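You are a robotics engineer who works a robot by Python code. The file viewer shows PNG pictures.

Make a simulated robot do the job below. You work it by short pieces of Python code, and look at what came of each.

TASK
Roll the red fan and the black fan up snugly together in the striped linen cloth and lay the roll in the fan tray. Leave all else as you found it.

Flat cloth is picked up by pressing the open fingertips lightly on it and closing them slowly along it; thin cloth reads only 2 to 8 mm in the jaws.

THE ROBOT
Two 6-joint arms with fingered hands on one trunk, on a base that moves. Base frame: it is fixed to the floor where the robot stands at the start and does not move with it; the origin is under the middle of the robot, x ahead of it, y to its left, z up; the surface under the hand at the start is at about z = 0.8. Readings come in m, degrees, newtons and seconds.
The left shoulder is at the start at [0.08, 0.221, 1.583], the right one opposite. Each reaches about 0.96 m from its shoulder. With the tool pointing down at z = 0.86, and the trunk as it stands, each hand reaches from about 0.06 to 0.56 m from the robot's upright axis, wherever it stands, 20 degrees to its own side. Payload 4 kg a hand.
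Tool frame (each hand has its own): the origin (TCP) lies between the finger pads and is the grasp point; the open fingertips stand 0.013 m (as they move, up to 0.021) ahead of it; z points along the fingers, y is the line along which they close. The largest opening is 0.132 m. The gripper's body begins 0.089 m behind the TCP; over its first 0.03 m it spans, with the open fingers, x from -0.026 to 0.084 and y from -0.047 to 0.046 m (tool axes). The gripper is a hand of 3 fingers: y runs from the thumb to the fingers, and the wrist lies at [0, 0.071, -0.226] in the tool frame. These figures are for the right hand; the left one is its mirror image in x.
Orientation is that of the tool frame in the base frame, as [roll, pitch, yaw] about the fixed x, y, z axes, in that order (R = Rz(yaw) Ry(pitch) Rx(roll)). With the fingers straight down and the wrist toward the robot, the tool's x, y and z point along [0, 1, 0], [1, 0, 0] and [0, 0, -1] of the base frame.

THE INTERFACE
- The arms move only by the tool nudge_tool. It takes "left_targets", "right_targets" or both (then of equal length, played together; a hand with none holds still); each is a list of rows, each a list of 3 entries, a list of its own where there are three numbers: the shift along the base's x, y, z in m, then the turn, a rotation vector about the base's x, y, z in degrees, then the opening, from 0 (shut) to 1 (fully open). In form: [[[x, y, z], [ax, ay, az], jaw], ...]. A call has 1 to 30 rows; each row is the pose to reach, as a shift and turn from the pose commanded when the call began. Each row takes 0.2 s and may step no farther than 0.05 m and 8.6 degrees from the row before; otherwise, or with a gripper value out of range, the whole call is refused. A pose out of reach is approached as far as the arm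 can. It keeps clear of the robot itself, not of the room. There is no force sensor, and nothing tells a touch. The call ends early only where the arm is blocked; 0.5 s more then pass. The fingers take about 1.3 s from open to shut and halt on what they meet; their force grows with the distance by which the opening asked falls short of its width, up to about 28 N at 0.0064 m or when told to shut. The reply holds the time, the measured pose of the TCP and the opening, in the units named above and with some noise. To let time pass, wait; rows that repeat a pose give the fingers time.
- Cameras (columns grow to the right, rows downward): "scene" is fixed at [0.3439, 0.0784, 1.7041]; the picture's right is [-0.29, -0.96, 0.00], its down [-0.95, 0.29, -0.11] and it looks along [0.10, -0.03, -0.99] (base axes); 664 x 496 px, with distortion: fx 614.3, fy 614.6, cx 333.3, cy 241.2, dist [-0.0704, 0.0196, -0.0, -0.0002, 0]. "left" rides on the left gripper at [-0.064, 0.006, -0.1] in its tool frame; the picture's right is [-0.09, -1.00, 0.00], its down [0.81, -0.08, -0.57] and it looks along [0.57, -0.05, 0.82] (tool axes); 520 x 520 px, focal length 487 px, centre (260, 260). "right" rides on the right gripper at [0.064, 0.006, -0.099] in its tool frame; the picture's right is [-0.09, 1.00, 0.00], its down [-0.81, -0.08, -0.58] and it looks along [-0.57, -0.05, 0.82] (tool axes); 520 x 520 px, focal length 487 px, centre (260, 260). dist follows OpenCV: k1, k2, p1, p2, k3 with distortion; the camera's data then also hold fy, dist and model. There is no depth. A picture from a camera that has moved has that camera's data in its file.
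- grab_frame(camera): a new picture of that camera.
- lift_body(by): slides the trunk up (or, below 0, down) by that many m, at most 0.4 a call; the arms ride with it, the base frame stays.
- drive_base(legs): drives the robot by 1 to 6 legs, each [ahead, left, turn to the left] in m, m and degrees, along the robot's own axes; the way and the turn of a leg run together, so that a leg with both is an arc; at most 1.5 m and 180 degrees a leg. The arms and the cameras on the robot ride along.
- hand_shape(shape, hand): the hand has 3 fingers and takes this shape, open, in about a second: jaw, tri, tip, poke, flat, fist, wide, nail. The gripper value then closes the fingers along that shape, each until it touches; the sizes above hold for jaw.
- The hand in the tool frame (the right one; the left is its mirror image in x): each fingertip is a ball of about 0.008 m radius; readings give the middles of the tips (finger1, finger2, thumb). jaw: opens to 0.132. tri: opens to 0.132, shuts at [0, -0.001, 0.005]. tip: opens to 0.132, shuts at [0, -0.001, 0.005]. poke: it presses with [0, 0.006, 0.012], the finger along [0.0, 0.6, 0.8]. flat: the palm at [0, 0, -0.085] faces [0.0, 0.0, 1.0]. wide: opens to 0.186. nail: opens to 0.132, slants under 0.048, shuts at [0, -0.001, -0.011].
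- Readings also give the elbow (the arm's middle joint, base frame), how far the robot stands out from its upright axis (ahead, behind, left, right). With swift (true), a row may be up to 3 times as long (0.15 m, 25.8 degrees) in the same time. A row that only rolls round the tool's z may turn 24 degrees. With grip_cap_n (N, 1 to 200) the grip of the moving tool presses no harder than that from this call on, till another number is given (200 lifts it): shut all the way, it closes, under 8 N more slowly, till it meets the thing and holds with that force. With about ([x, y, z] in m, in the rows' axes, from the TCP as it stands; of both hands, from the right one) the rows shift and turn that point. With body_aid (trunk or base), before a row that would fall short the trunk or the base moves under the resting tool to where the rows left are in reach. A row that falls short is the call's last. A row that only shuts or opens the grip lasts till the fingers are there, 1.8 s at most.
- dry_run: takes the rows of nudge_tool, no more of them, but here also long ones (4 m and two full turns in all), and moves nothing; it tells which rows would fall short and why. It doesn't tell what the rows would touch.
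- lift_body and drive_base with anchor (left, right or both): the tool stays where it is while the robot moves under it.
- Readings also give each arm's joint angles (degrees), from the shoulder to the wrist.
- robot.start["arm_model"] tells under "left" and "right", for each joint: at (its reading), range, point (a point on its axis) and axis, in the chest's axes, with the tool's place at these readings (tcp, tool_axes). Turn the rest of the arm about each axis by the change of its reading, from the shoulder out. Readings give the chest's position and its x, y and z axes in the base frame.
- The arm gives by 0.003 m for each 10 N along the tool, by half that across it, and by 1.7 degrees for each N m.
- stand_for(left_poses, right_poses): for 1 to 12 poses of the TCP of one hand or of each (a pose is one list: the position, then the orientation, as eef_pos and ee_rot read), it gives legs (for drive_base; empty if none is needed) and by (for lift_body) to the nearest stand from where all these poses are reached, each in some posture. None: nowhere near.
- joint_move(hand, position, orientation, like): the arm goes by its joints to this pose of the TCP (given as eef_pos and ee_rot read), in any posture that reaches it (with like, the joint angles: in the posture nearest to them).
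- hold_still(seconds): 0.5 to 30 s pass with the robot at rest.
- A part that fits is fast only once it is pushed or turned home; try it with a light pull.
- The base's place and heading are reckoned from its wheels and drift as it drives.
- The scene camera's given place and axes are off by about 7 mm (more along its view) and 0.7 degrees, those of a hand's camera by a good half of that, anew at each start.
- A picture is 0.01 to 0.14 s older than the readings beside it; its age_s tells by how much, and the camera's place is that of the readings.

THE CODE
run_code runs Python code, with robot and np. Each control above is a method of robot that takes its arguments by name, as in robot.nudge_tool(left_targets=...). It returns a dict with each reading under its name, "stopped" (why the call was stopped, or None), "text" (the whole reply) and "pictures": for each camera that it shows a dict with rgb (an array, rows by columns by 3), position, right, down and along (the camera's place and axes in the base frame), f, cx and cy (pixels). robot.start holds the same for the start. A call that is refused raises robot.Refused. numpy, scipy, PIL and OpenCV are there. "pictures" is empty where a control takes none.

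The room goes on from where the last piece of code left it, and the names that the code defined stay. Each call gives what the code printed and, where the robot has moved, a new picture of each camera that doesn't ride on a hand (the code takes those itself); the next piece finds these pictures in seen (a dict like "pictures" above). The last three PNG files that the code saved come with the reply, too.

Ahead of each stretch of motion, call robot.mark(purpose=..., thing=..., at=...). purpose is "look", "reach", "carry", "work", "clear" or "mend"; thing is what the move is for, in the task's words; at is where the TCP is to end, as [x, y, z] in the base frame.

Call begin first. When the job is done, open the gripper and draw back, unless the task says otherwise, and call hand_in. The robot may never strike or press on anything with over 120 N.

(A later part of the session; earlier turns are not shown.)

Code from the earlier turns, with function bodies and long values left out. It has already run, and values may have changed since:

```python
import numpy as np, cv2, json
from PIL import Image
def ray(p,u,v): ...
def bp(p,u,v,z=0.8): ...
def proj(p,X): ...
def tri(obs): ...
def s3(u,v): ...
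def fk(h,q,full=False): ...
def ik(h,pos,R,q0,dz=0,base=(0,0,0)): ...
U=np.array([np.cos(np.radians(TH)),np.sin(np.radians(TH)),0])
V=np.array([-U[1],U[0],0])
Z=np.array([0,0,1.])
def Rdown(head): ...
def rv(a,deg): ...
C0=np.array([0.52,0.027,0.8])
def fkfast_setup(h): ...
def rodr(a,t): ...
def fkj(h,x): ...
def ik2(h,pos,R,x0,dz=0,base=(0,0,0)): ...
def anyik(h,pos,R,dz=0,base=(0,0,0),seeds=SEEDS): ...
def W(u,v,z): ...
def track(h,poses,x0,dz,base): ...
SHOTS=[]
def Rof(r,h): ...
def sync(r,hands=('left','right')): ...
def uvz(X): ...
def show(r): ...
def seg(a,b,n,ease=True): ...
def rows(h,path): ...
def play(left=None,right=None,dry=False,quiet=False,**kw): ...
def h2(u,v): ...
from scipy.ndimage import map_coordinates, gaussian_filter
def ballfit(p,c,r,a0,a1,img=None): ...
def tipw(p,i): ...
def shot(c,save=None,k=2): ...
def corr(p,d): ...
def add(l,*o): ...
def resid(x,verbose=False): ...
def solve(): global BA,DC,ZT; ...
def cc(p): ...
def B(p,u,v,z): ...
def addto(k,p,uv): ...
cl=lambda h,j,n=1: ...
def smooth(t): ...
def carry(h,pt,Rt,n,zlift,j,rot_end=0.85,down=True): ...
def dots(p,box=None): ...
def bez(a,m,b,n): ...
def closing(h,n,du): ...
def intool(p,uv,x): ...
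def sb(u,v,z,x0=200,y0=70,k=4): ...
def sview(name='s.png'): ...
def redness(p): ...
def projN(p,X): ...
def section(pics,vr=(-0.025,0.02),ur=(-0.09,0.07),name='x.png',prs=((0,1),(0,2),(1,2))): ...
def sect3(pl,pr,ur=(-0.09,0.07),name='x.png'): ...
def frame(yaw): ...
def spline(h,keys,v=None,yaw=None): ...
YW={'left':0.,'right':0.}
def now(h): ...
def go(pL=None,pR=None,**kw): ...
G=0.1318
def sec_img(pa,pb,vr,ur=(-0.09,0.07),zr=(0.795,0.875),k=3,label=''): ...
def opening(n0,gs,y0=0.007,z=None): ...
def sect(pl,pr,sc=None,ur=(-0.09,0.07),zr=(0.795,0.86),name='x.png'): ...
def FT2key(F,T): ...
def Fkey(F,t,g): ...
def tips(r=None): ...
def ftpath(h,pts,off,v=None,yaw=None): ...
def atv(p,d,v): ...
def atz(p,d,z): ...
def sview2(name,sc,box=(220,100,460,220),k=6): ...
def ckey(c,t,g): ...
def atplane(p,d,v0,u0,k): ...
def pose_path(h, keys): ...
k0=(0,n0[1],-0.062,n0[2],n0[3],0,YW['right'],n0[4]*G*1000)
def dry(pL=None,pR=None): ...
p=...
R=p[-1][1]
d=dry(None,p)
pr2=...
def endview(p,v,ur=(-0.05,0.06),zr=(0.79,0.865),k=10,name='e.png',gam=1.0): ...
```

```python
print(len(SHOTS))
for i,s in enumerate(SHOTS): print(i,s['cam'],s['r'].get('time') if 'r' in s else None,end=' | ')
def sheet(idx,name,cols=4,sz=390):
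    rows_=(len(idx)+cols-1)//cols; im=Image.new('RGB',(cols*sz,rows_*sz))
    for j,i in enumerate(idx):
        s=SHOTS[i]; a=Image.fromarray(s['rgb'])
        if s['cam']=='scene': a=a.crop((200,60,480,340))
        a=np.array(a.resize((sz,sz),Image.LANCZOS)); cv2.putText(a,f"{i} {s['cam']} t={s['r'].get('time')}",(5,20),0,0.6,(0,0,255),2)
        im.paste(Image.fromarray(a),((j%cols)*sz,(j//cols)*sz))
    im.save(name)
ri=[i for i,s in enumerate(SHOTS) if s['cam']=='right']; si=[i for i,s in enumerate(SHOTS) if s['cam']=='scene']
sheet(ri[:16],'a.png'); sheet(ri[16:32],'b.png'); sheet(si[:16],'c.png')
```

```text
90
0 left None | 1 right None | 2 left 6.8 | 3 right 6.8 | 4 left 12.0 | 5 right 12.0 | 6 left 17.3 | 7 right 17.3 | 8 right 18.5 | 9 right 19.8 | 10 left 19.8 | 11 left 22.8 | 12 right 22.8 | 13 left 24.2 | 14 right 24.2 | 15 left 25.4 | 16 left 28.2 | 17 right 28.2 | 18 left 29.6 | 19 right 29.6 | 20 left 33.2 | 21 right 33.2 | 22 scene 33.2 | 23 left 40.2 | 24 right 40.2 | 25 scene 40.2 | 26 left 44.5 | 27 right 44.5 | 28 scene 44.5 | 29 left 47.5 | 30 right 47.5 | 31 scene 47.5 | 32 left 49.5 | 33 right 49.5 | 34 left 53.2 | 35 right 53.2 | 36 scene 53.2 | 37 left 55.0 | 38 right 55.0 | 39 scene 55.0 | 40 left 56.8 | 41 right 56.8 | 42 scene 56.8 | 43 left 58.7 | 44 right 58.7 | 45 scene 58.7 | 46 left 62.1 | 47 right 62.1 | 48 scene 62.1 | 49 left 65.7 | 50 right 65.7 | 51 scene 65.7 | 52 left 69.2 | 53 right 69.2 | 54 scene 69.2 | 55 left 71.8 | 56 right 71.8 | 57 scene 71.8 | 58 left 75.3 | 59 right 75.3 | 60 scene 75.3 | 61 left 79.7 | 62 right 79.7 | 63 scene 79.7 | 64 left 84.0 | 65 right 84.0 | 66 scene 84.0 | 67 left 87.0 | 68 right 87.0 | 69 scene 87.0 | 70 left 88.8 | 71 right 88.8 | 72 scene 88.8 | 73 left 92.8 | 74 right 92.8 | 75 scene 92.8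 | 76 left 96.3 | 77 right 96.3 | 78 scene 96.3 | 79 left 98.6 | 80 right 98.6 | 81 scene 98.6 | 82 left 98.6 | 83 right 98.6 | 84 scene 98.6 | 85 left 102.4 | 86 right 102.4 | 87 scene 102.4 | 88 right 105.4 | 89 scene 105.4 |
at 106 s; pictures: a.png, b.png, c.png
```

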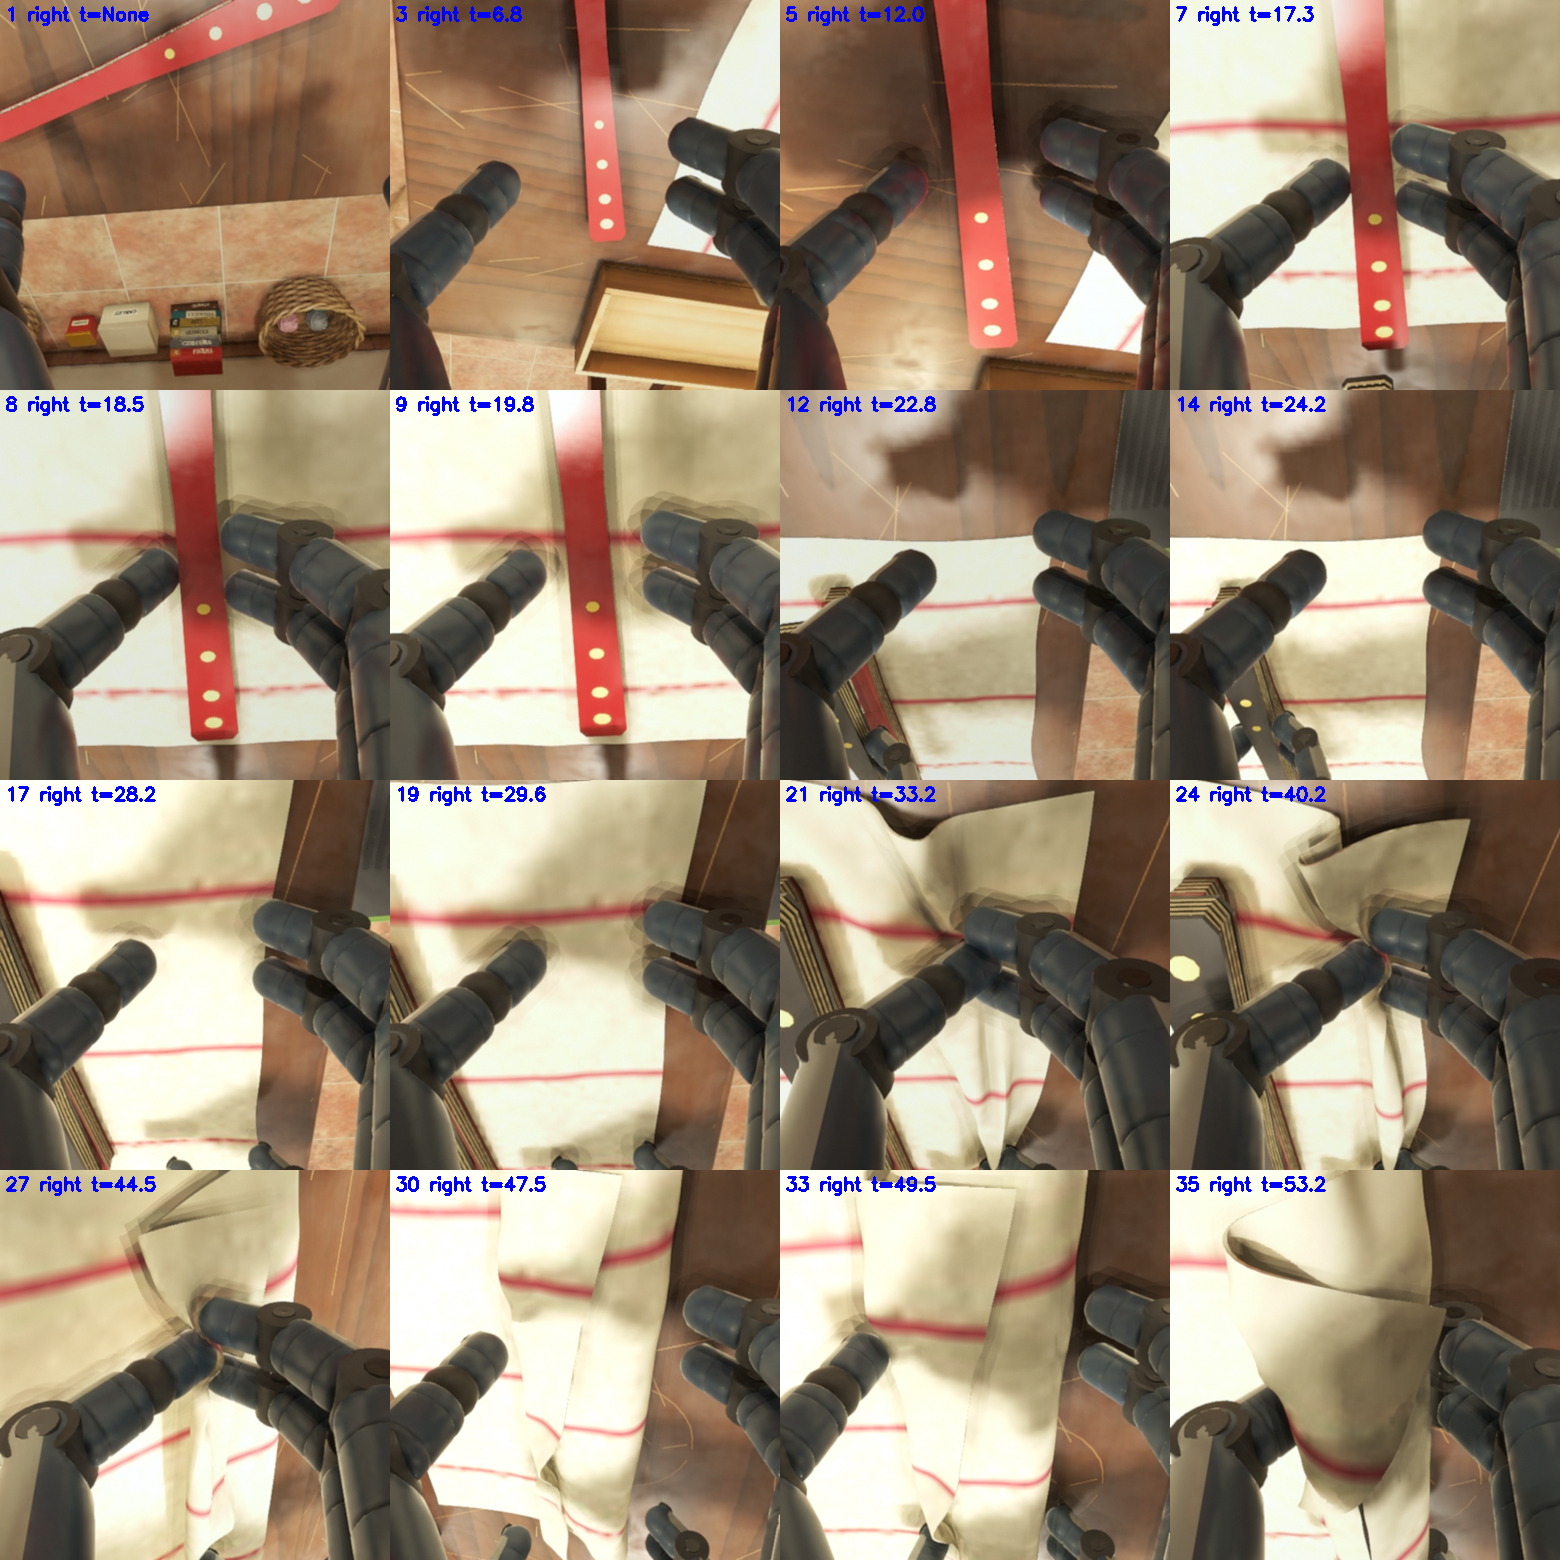

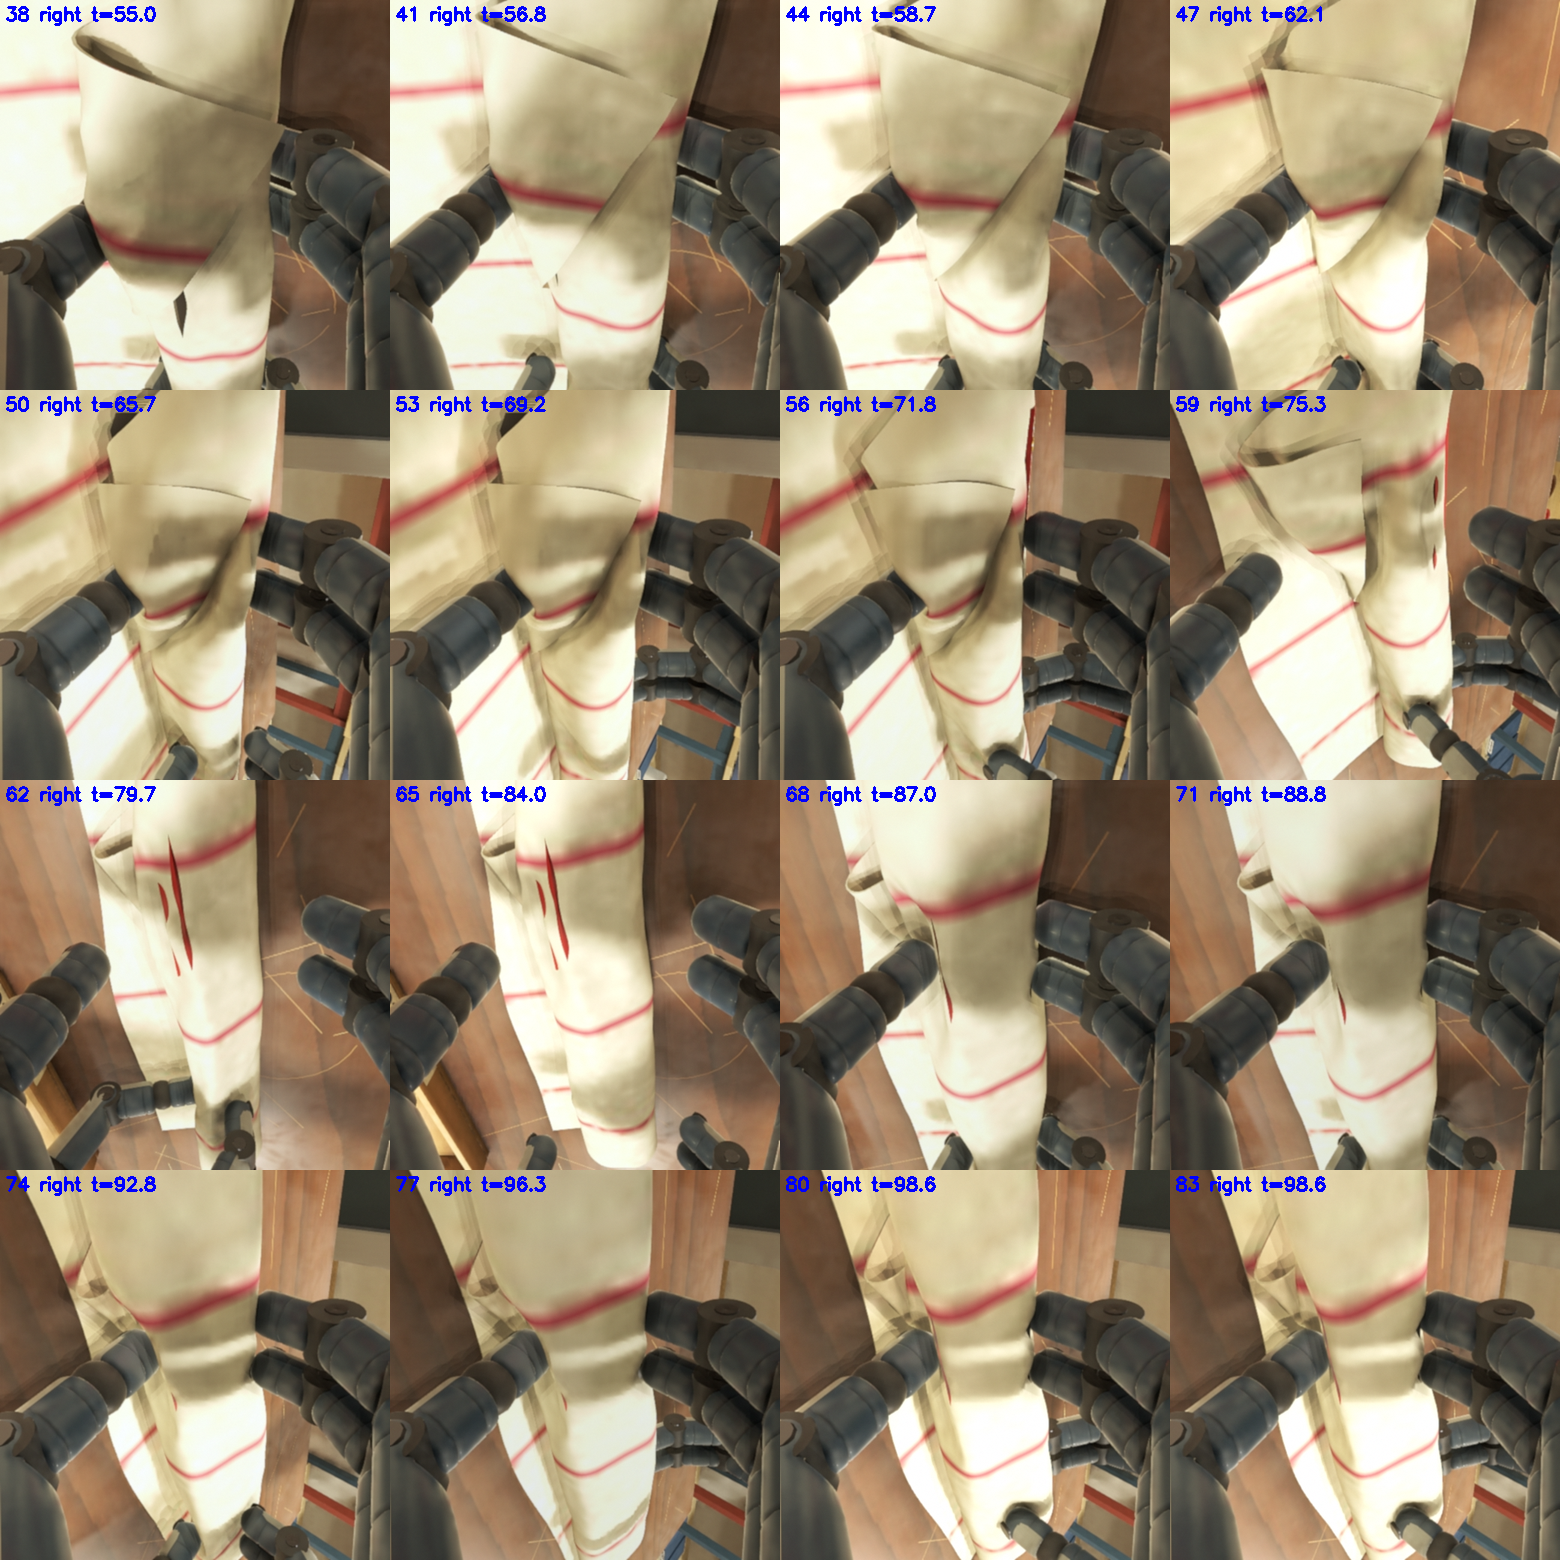

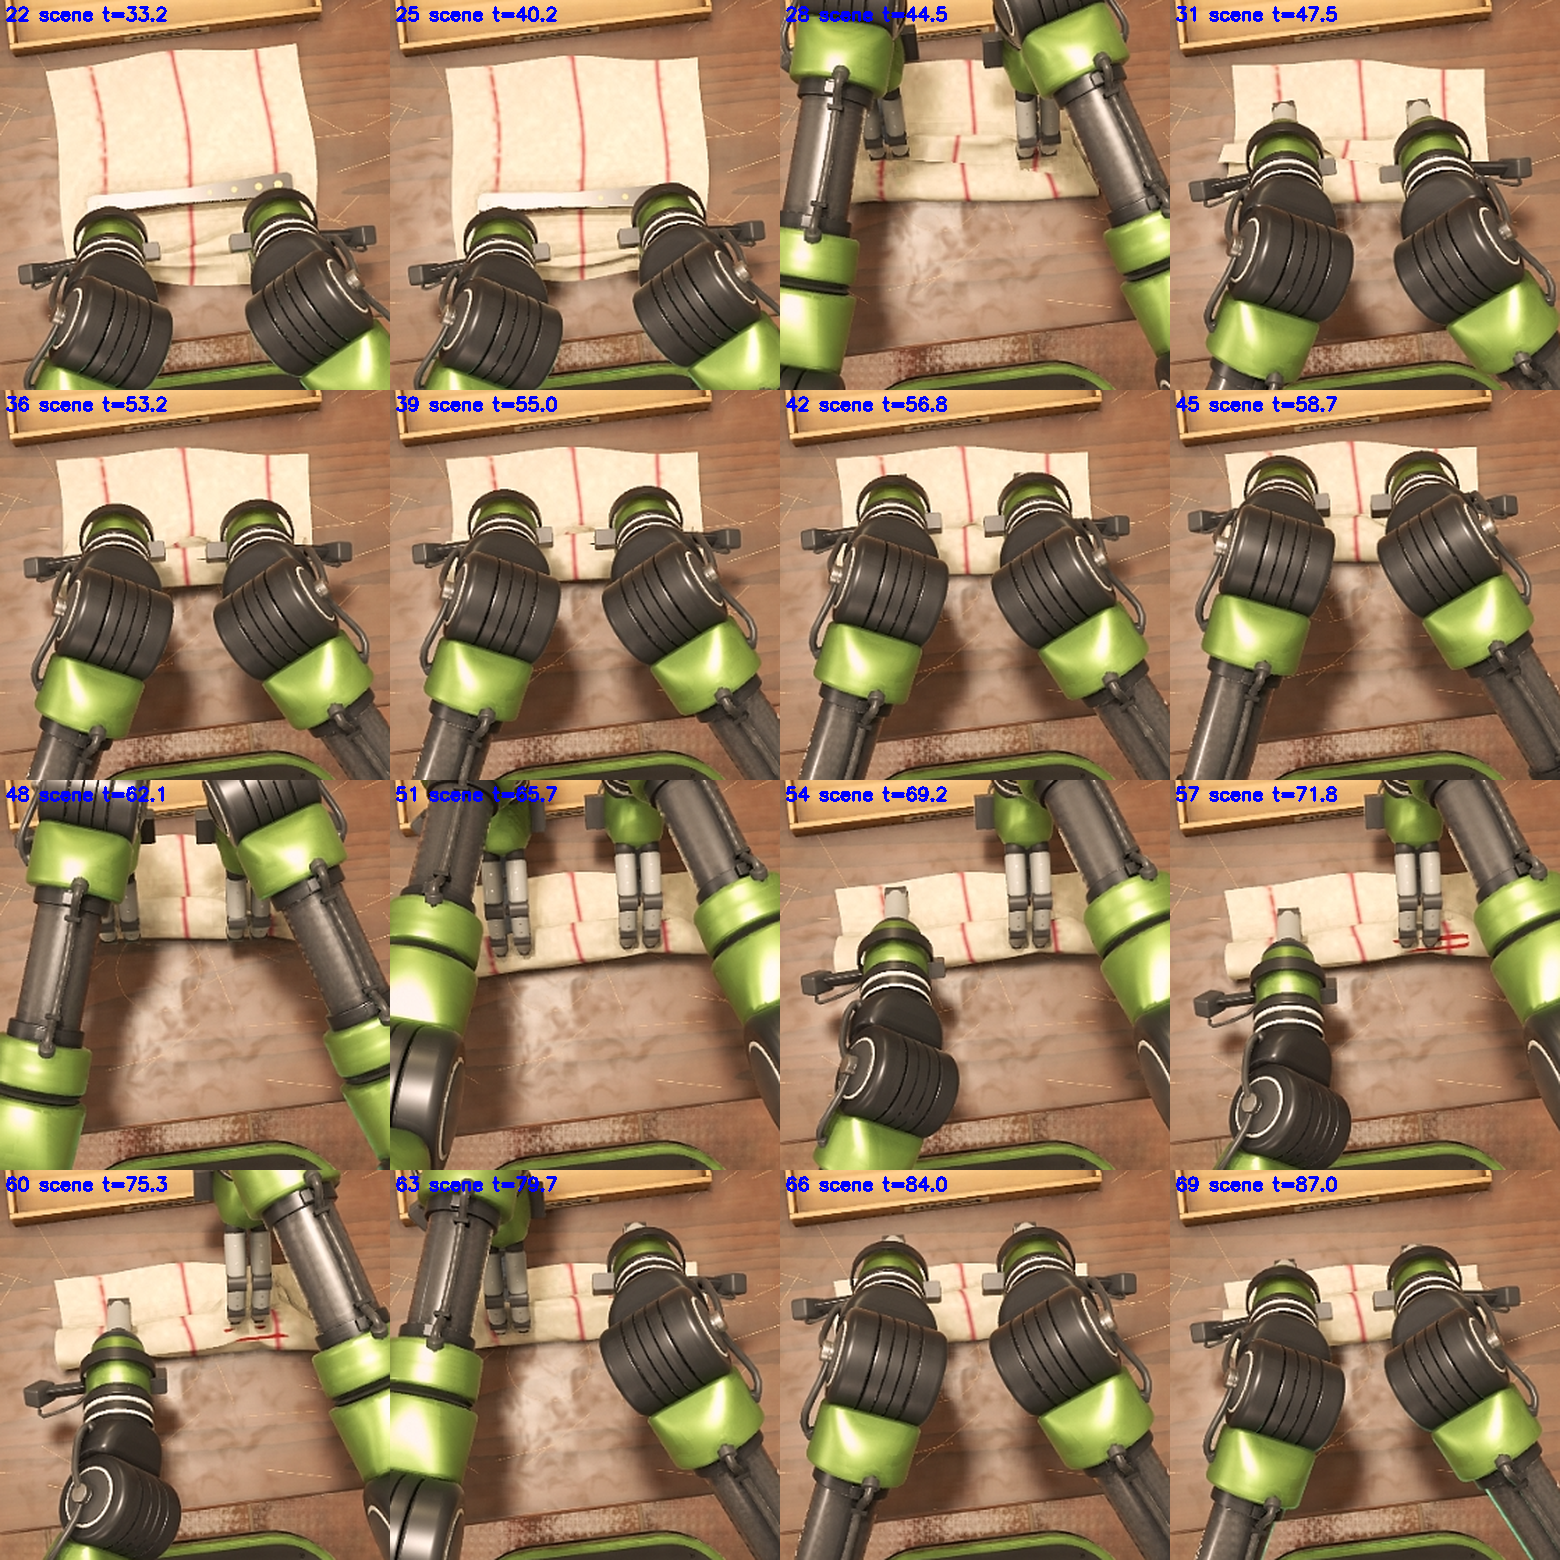

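```python
pairs=[(23,24),(26,27),(29,30),(32,33),(34,35),(40,41),(46,47),(49,50),(58,59),(61,62),(64,65),(70,71)]
ims=[]
for a,b in pairs:
    im=sec_img(SHOTS[a],SHOTS[b],(-0.025,0.025),(-0.11,0.09),(0.795,0.87),k=2)
    cv2.putText(im,f"t={SHOTS[a]['r']['time']}",(600,20),0,0.7,(255,255,255),2); ims.append(im)
Image.fromarray(np.hstack([np.vstack(ims[:3]),np.vstack(ims[3:6])])).save('a.png')
Image.fromarray(np.hstack([np.vstack(ims[6:9]),np.vstack(ims[9:12])])).save('b.png')
li=[i for i,s in enumerate(SHOTS) if s['cam']=='left']
sheet([i for i in li if i>=23][:16],'c.png')
```

```text
at 106 s; pictures: a.png, b.png, c.png
```

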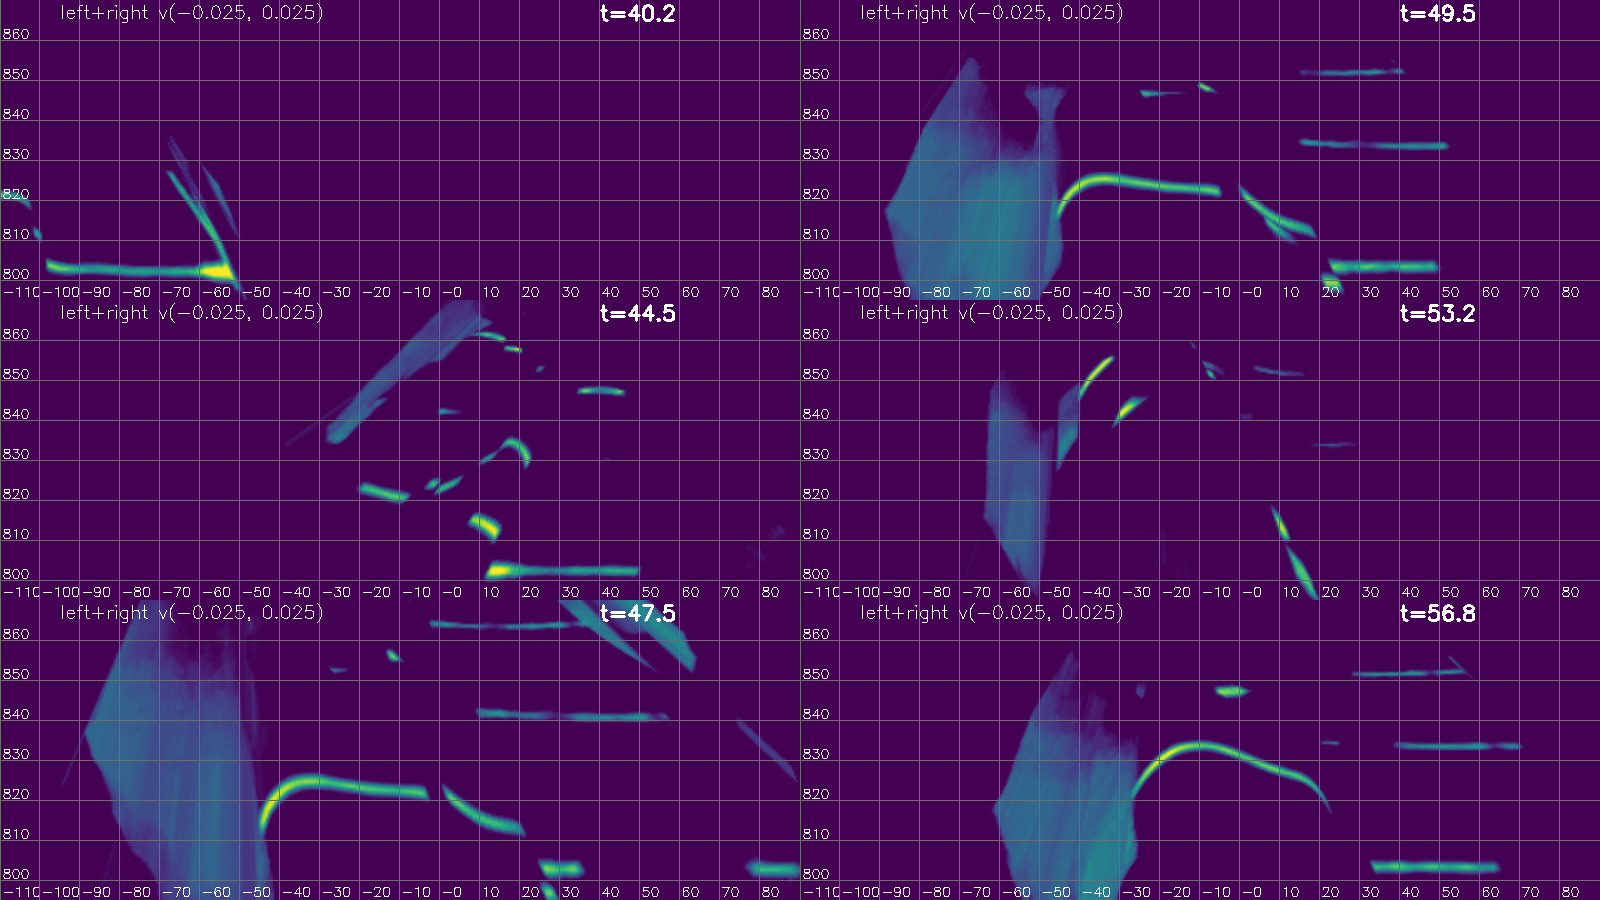

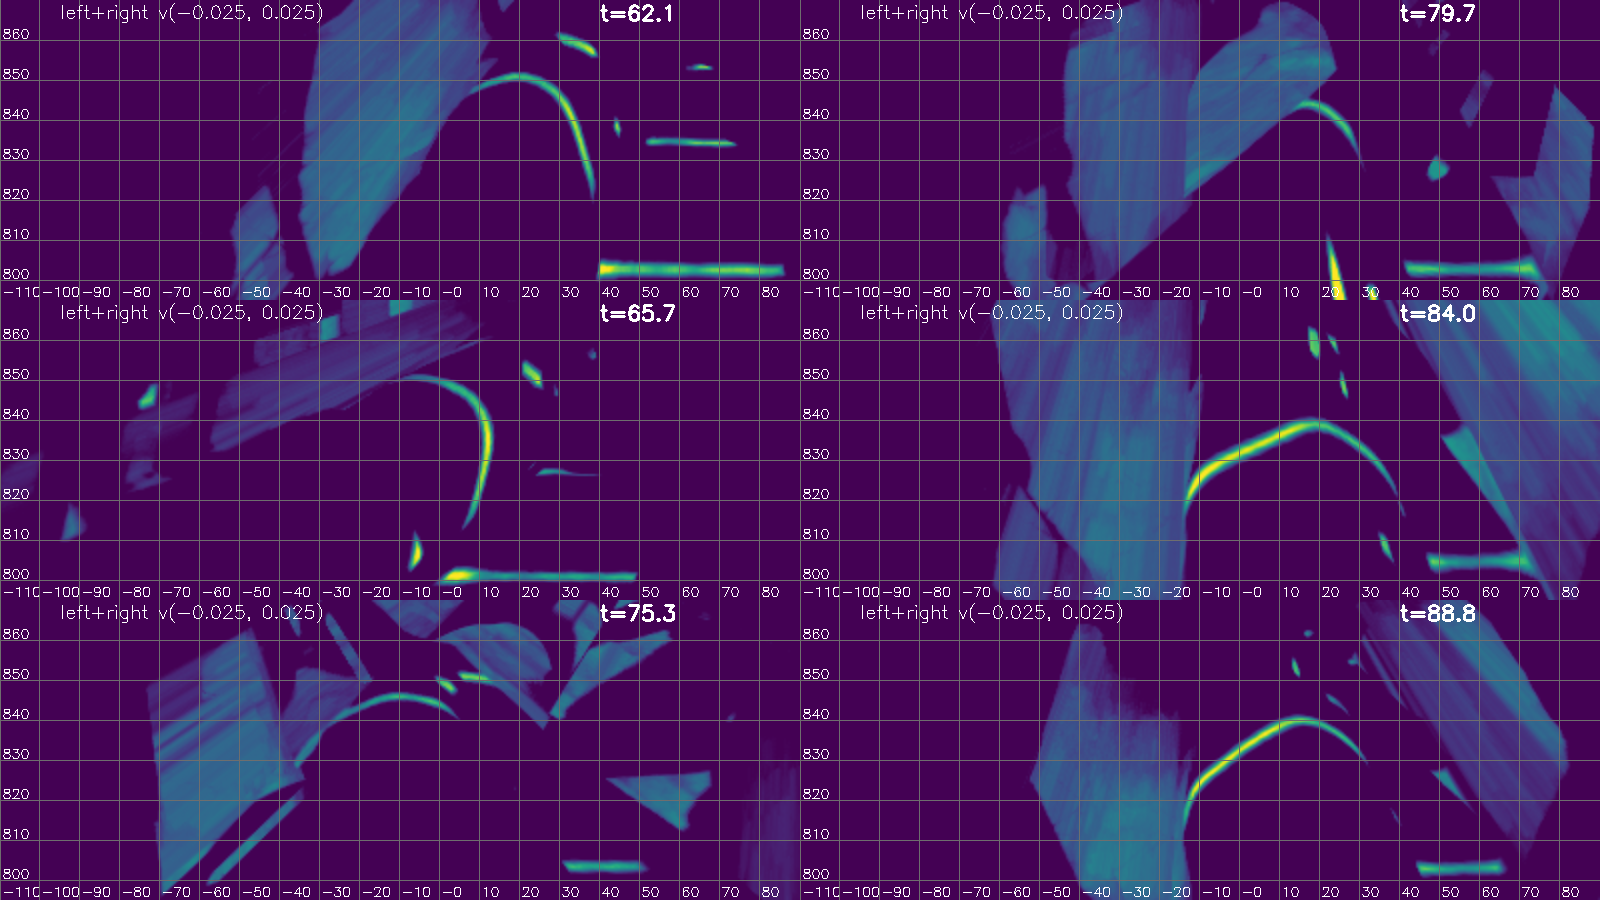

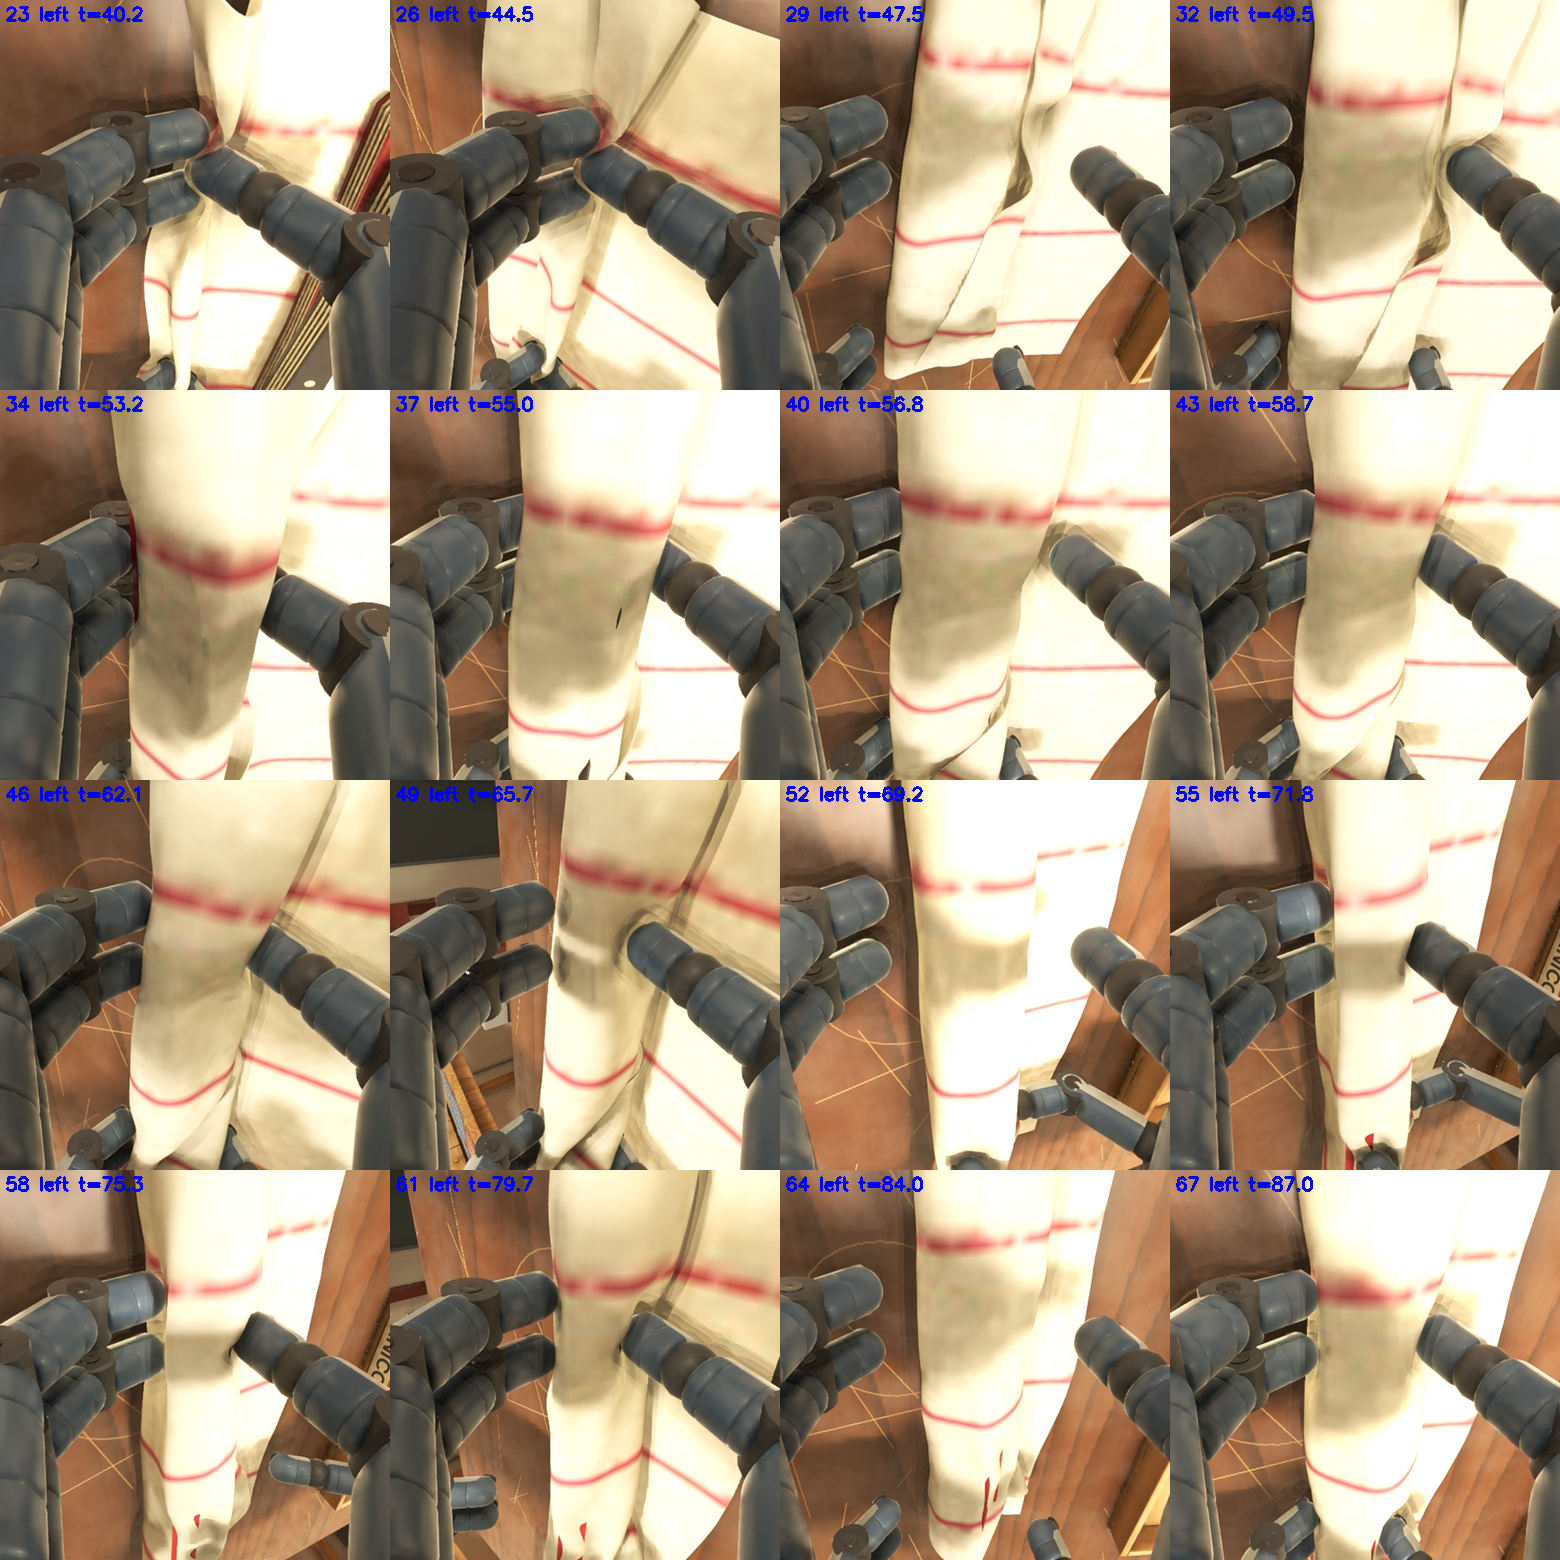

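```python
for pt in ((168,413),(178,520),(222,576)):
    print(pt,[np.round(1000*sb(*pt,z),1) for z in (0.803,0.82,0.835)])
n0=now('left'); k0=(0,n0[1],0.052,n0[2],n0[3],0,YW['left'],16)
for yaw in (14,20,26):
    pL=pose_path('left',[k0,(3,-0.024,0.055,0.848,-28,0,7,34),(7,-0.02,0.125,0.872,-14,-14,yaw*0.7,65),(10,-0.012,0.172,0.860,-2,-27,yaw*0.93,86),(12,-0.008,0.182,0.838,4,-33,yaw,92)])
    R=pL[-1][1]; print('cam',uvz(pL[-1][0]+R@np.array([-0.064,0.006,-0.1])), 'look',np.round([ (R@np.array([0.57,-0.05,0.82]))@a for a in (U,V,Z)],2))
    print(yaw,dry(pL,None))
for x in pL:
    g=x[2]*G/2+0.008
    print([np.round(1000*uvz(x[0]+x[1]@np.array(t))).tolist() for t in ([0.012,g,0.005],[-0.012,g,0.005],[0,-g,0.004],[-0.084,0,-0.089])])
```

```text
(168, 413) [array([ 17.8, 132.3, 803. ]), array([ 13.7, 130. , 820. ]), array([ 10.1, 127.9, 835. ])]
(178, 520) [array([-22.3, 132.5, 803. ]), array([-25.6, 130.2, 820. ]), array([-28.5, 128.1, 835. ])]
(222, 576) [array([-44.7, 118.6, 803. ]), array([-47.6, 116.5, 820. ]), array([-50.2, 114.7, 835. ])]
cam [-0.0332  0.2873  0.8872] look [ 0.22 -0.9  -0.38]
14 every row is in reach
cam [-0.0441  0.284   0.8872] look [ 0.31 -0.87 -0.38]
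20 every row is in reach
cam [-0.0546  0.2797  0.8872] look [ 0.4  -0.84 -0.38]
26 every row is in reach
[[-36.0, 39.0, 825.0], [-39.0, 63.0, 825.0], [-6.0, 54.0, 844.0], [-77.0, 131.0, 916.0]]
[[-39.0, 40.0, 828.0], [-42.0, 63.0, 828.0], [-3.0, 56.0, 850.0], [-76.0, 132.0, 921.0]]
[[-42.0, 41.0, 832.0], [-45.0, 65.0, 832.0], [-0.0, 58.0, 856.0], [-76.0, 133.0, 927.0]]
[[-45.0, 48.0, 838.0], [-49.0, 72.0, 837.0], [3.0, 68.0, 864.0], [-75.0, 143.0, 933.0]]
[[-48.0, 64.0, 847.0], [-53.0, 87.0, 845.0], [8.0, 90.0, 871.0], [-74.0, 165.0, 937.0]]
[[-50.0, 82.0, 855.0], [-56.0, 105.0, 851.0], [13.0, 116.0, 877.0], [-74.0, 191.0, 939.0]]
[[-51.0, 99.0, 861.0], [-59.0, 121.0, 855.0], [18.0, 139.0, 878.0], [-72.0, 216.0, 935.0]]
[[-53.0, 113.0, 862.0], [-61.0, 135.0, 854.0], [23.0, 160.0, 874.0], [-70.0, 238.0, 927.0]]
[[-53.0, 128.0, 861.0], [-61.0, 149.0, 852.0], [30.0, 179.0, 867.0], [-66.0, 260.0, 915.0]]
[[-53.0, 139.0, 859.0], [-61.0, 158.0, 849.0], [35.0, 192.0, 858.0], [-62.0, 276.0, 901.0]]
[[-52.0, 145.0, 854.0], [-61.0, 164.0, 842.0], [39.0, 199.0, 847.0], [-58.0, 286.0, 885.0]]
[[-52.0, 149.0, 844.0], [-61.0, 167.0, 830.0], [42.0, 202.0, 831.0], [-54.0, 292.0, 867.0]]
at 106 s; pictures: scene
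```

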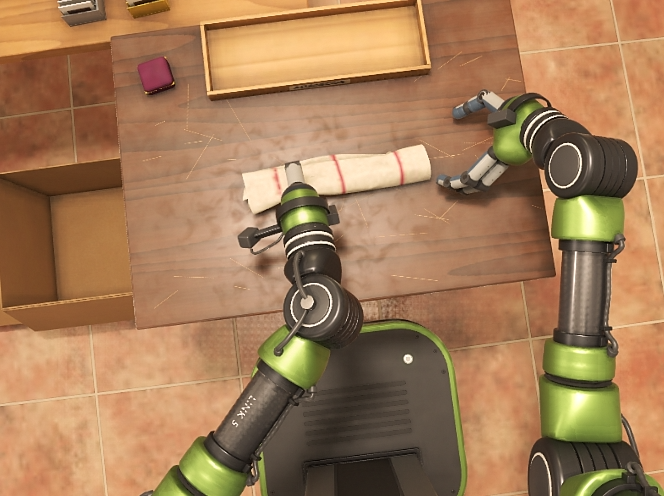

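```python
yaw=15
pL=pose_path('left',[k0,(3,-0.025,0.054,0.848,-28,0,7,36),(7,-0.022,0.115,0.874,-14,-14,11,65),(10,-0.014,0.160,0.862,-2,-28,14,86),(12,-0.010,0.168,0.838,4,-36,yaw,96)])
d=dry(pL,None); print(d)
for x in pL[-3:]:
    g=x[2]*G/2+0.008
    print([np.round(1000*uvz(x[0]+x[1]@np.array(t))).tolist() for t in ([0.012,g,0.005],[-0.012,g,0.005],[0,-g,0.004],[-0.084,0,-0.089])])
if d.startswith('every'):
    robot.mark(purpose='look',thing='end of the roll in the striped linen cloth',at=[float(x) for x in pL[-1][0]])
    r=go(pL,None)
    pl2=shot('left','l.png'); pr3=shot('right')
    endview(pl2,0.125,ur=(-0.065,0.045))
    sview()
```

```text
every row is in reach
[[-60.0, 134.0, 862.0], [-65.0, 155.0, 850.0], [36.0, 171.0, 860.0], [-45.0, 272.0, 901.0]]
[[-61.0, 140.0, 855.0], [-66.0, 160.0, 843.0], [41.0, 176.0, 848.0], [-40.0, 281.0, 883.0]]
[[-62.0, 143.0, 844.0], [-67.0, 162.0, 830.0], [45.0, 178.0, 832.0], [-35.0, 286.0, 860.0]]
t 108.6 stopped None chest [0.0411, 0.112, 1.4033]
  left uvz [-0.0096  0.1666  0.8386] err mm [ 0.4 -1.4  0.6] rot [-0.4  0.2  0.2] gap 0.0975 q [11.7, -10.1, 0.0, 105.8, 31.9, -57.0, -172.6]
  right uvz [ 0.0127 -0.1771  0.8362] err mm [ 0.7  0.9 -1.8] rot [ 0.1 -0.  -0. ] gap 0.0889 q [9.5, -6.9, 0.0, 104.4, 22.9, -57.7, -164.6]
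at 109 s; pictures: scene, l.png, e.png, s.png
```

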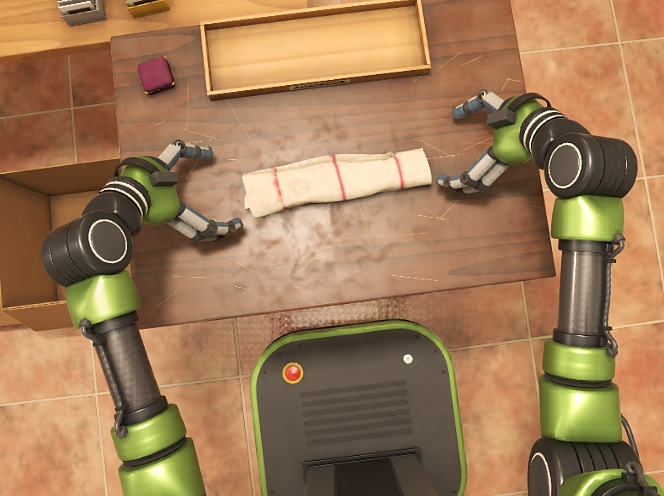

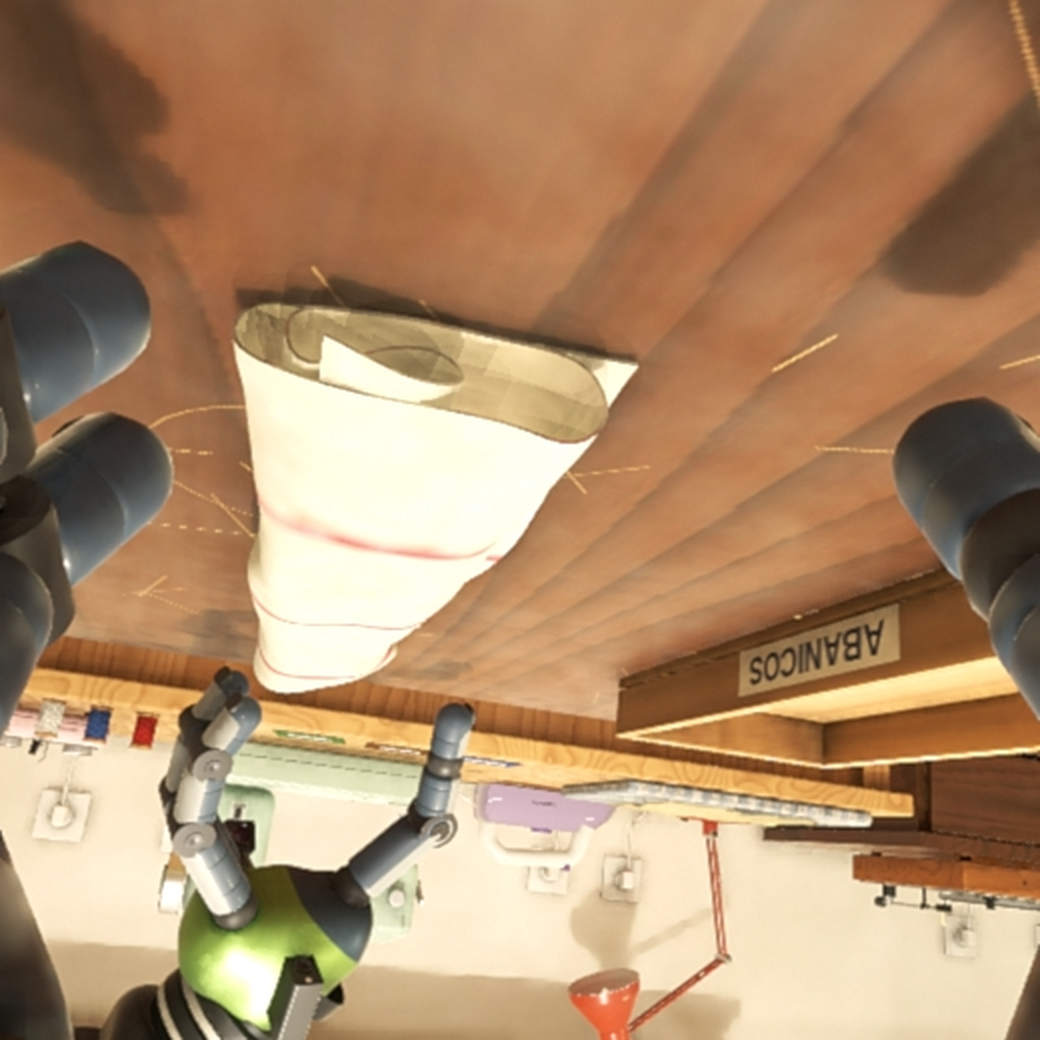

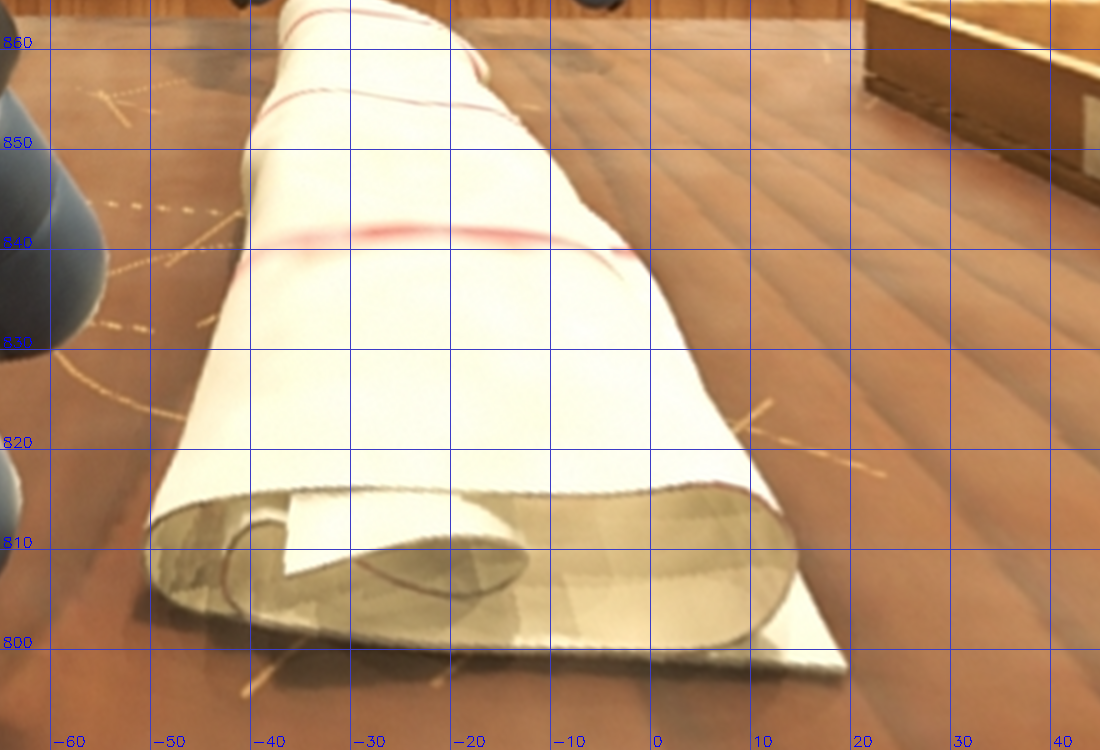

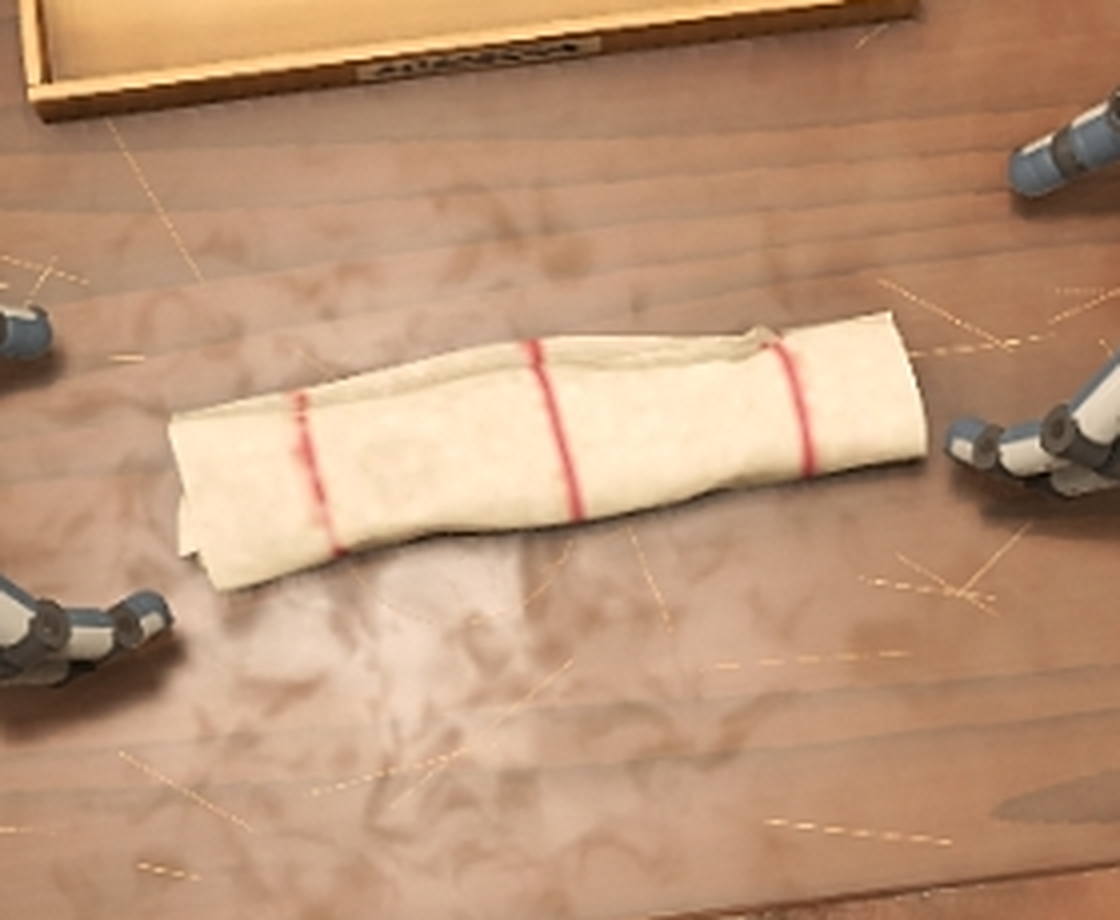

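```python
pr3=shot('right'); pl2=shot('left')
endview(pr3,-0.104,ur=(-0.055,0.055),name='e.png',gam=0.7)
Image.fromarray(pr3['rgb']).crop((250,140,470,370)).rotate(180).resize((1100,1150),Image.LANCZOS).save('r.png')
sect(pl2,pr3,ur=(-0.07,0.06))
```

```text
at 109 s; pictures: e.png, r.png, x.png
```

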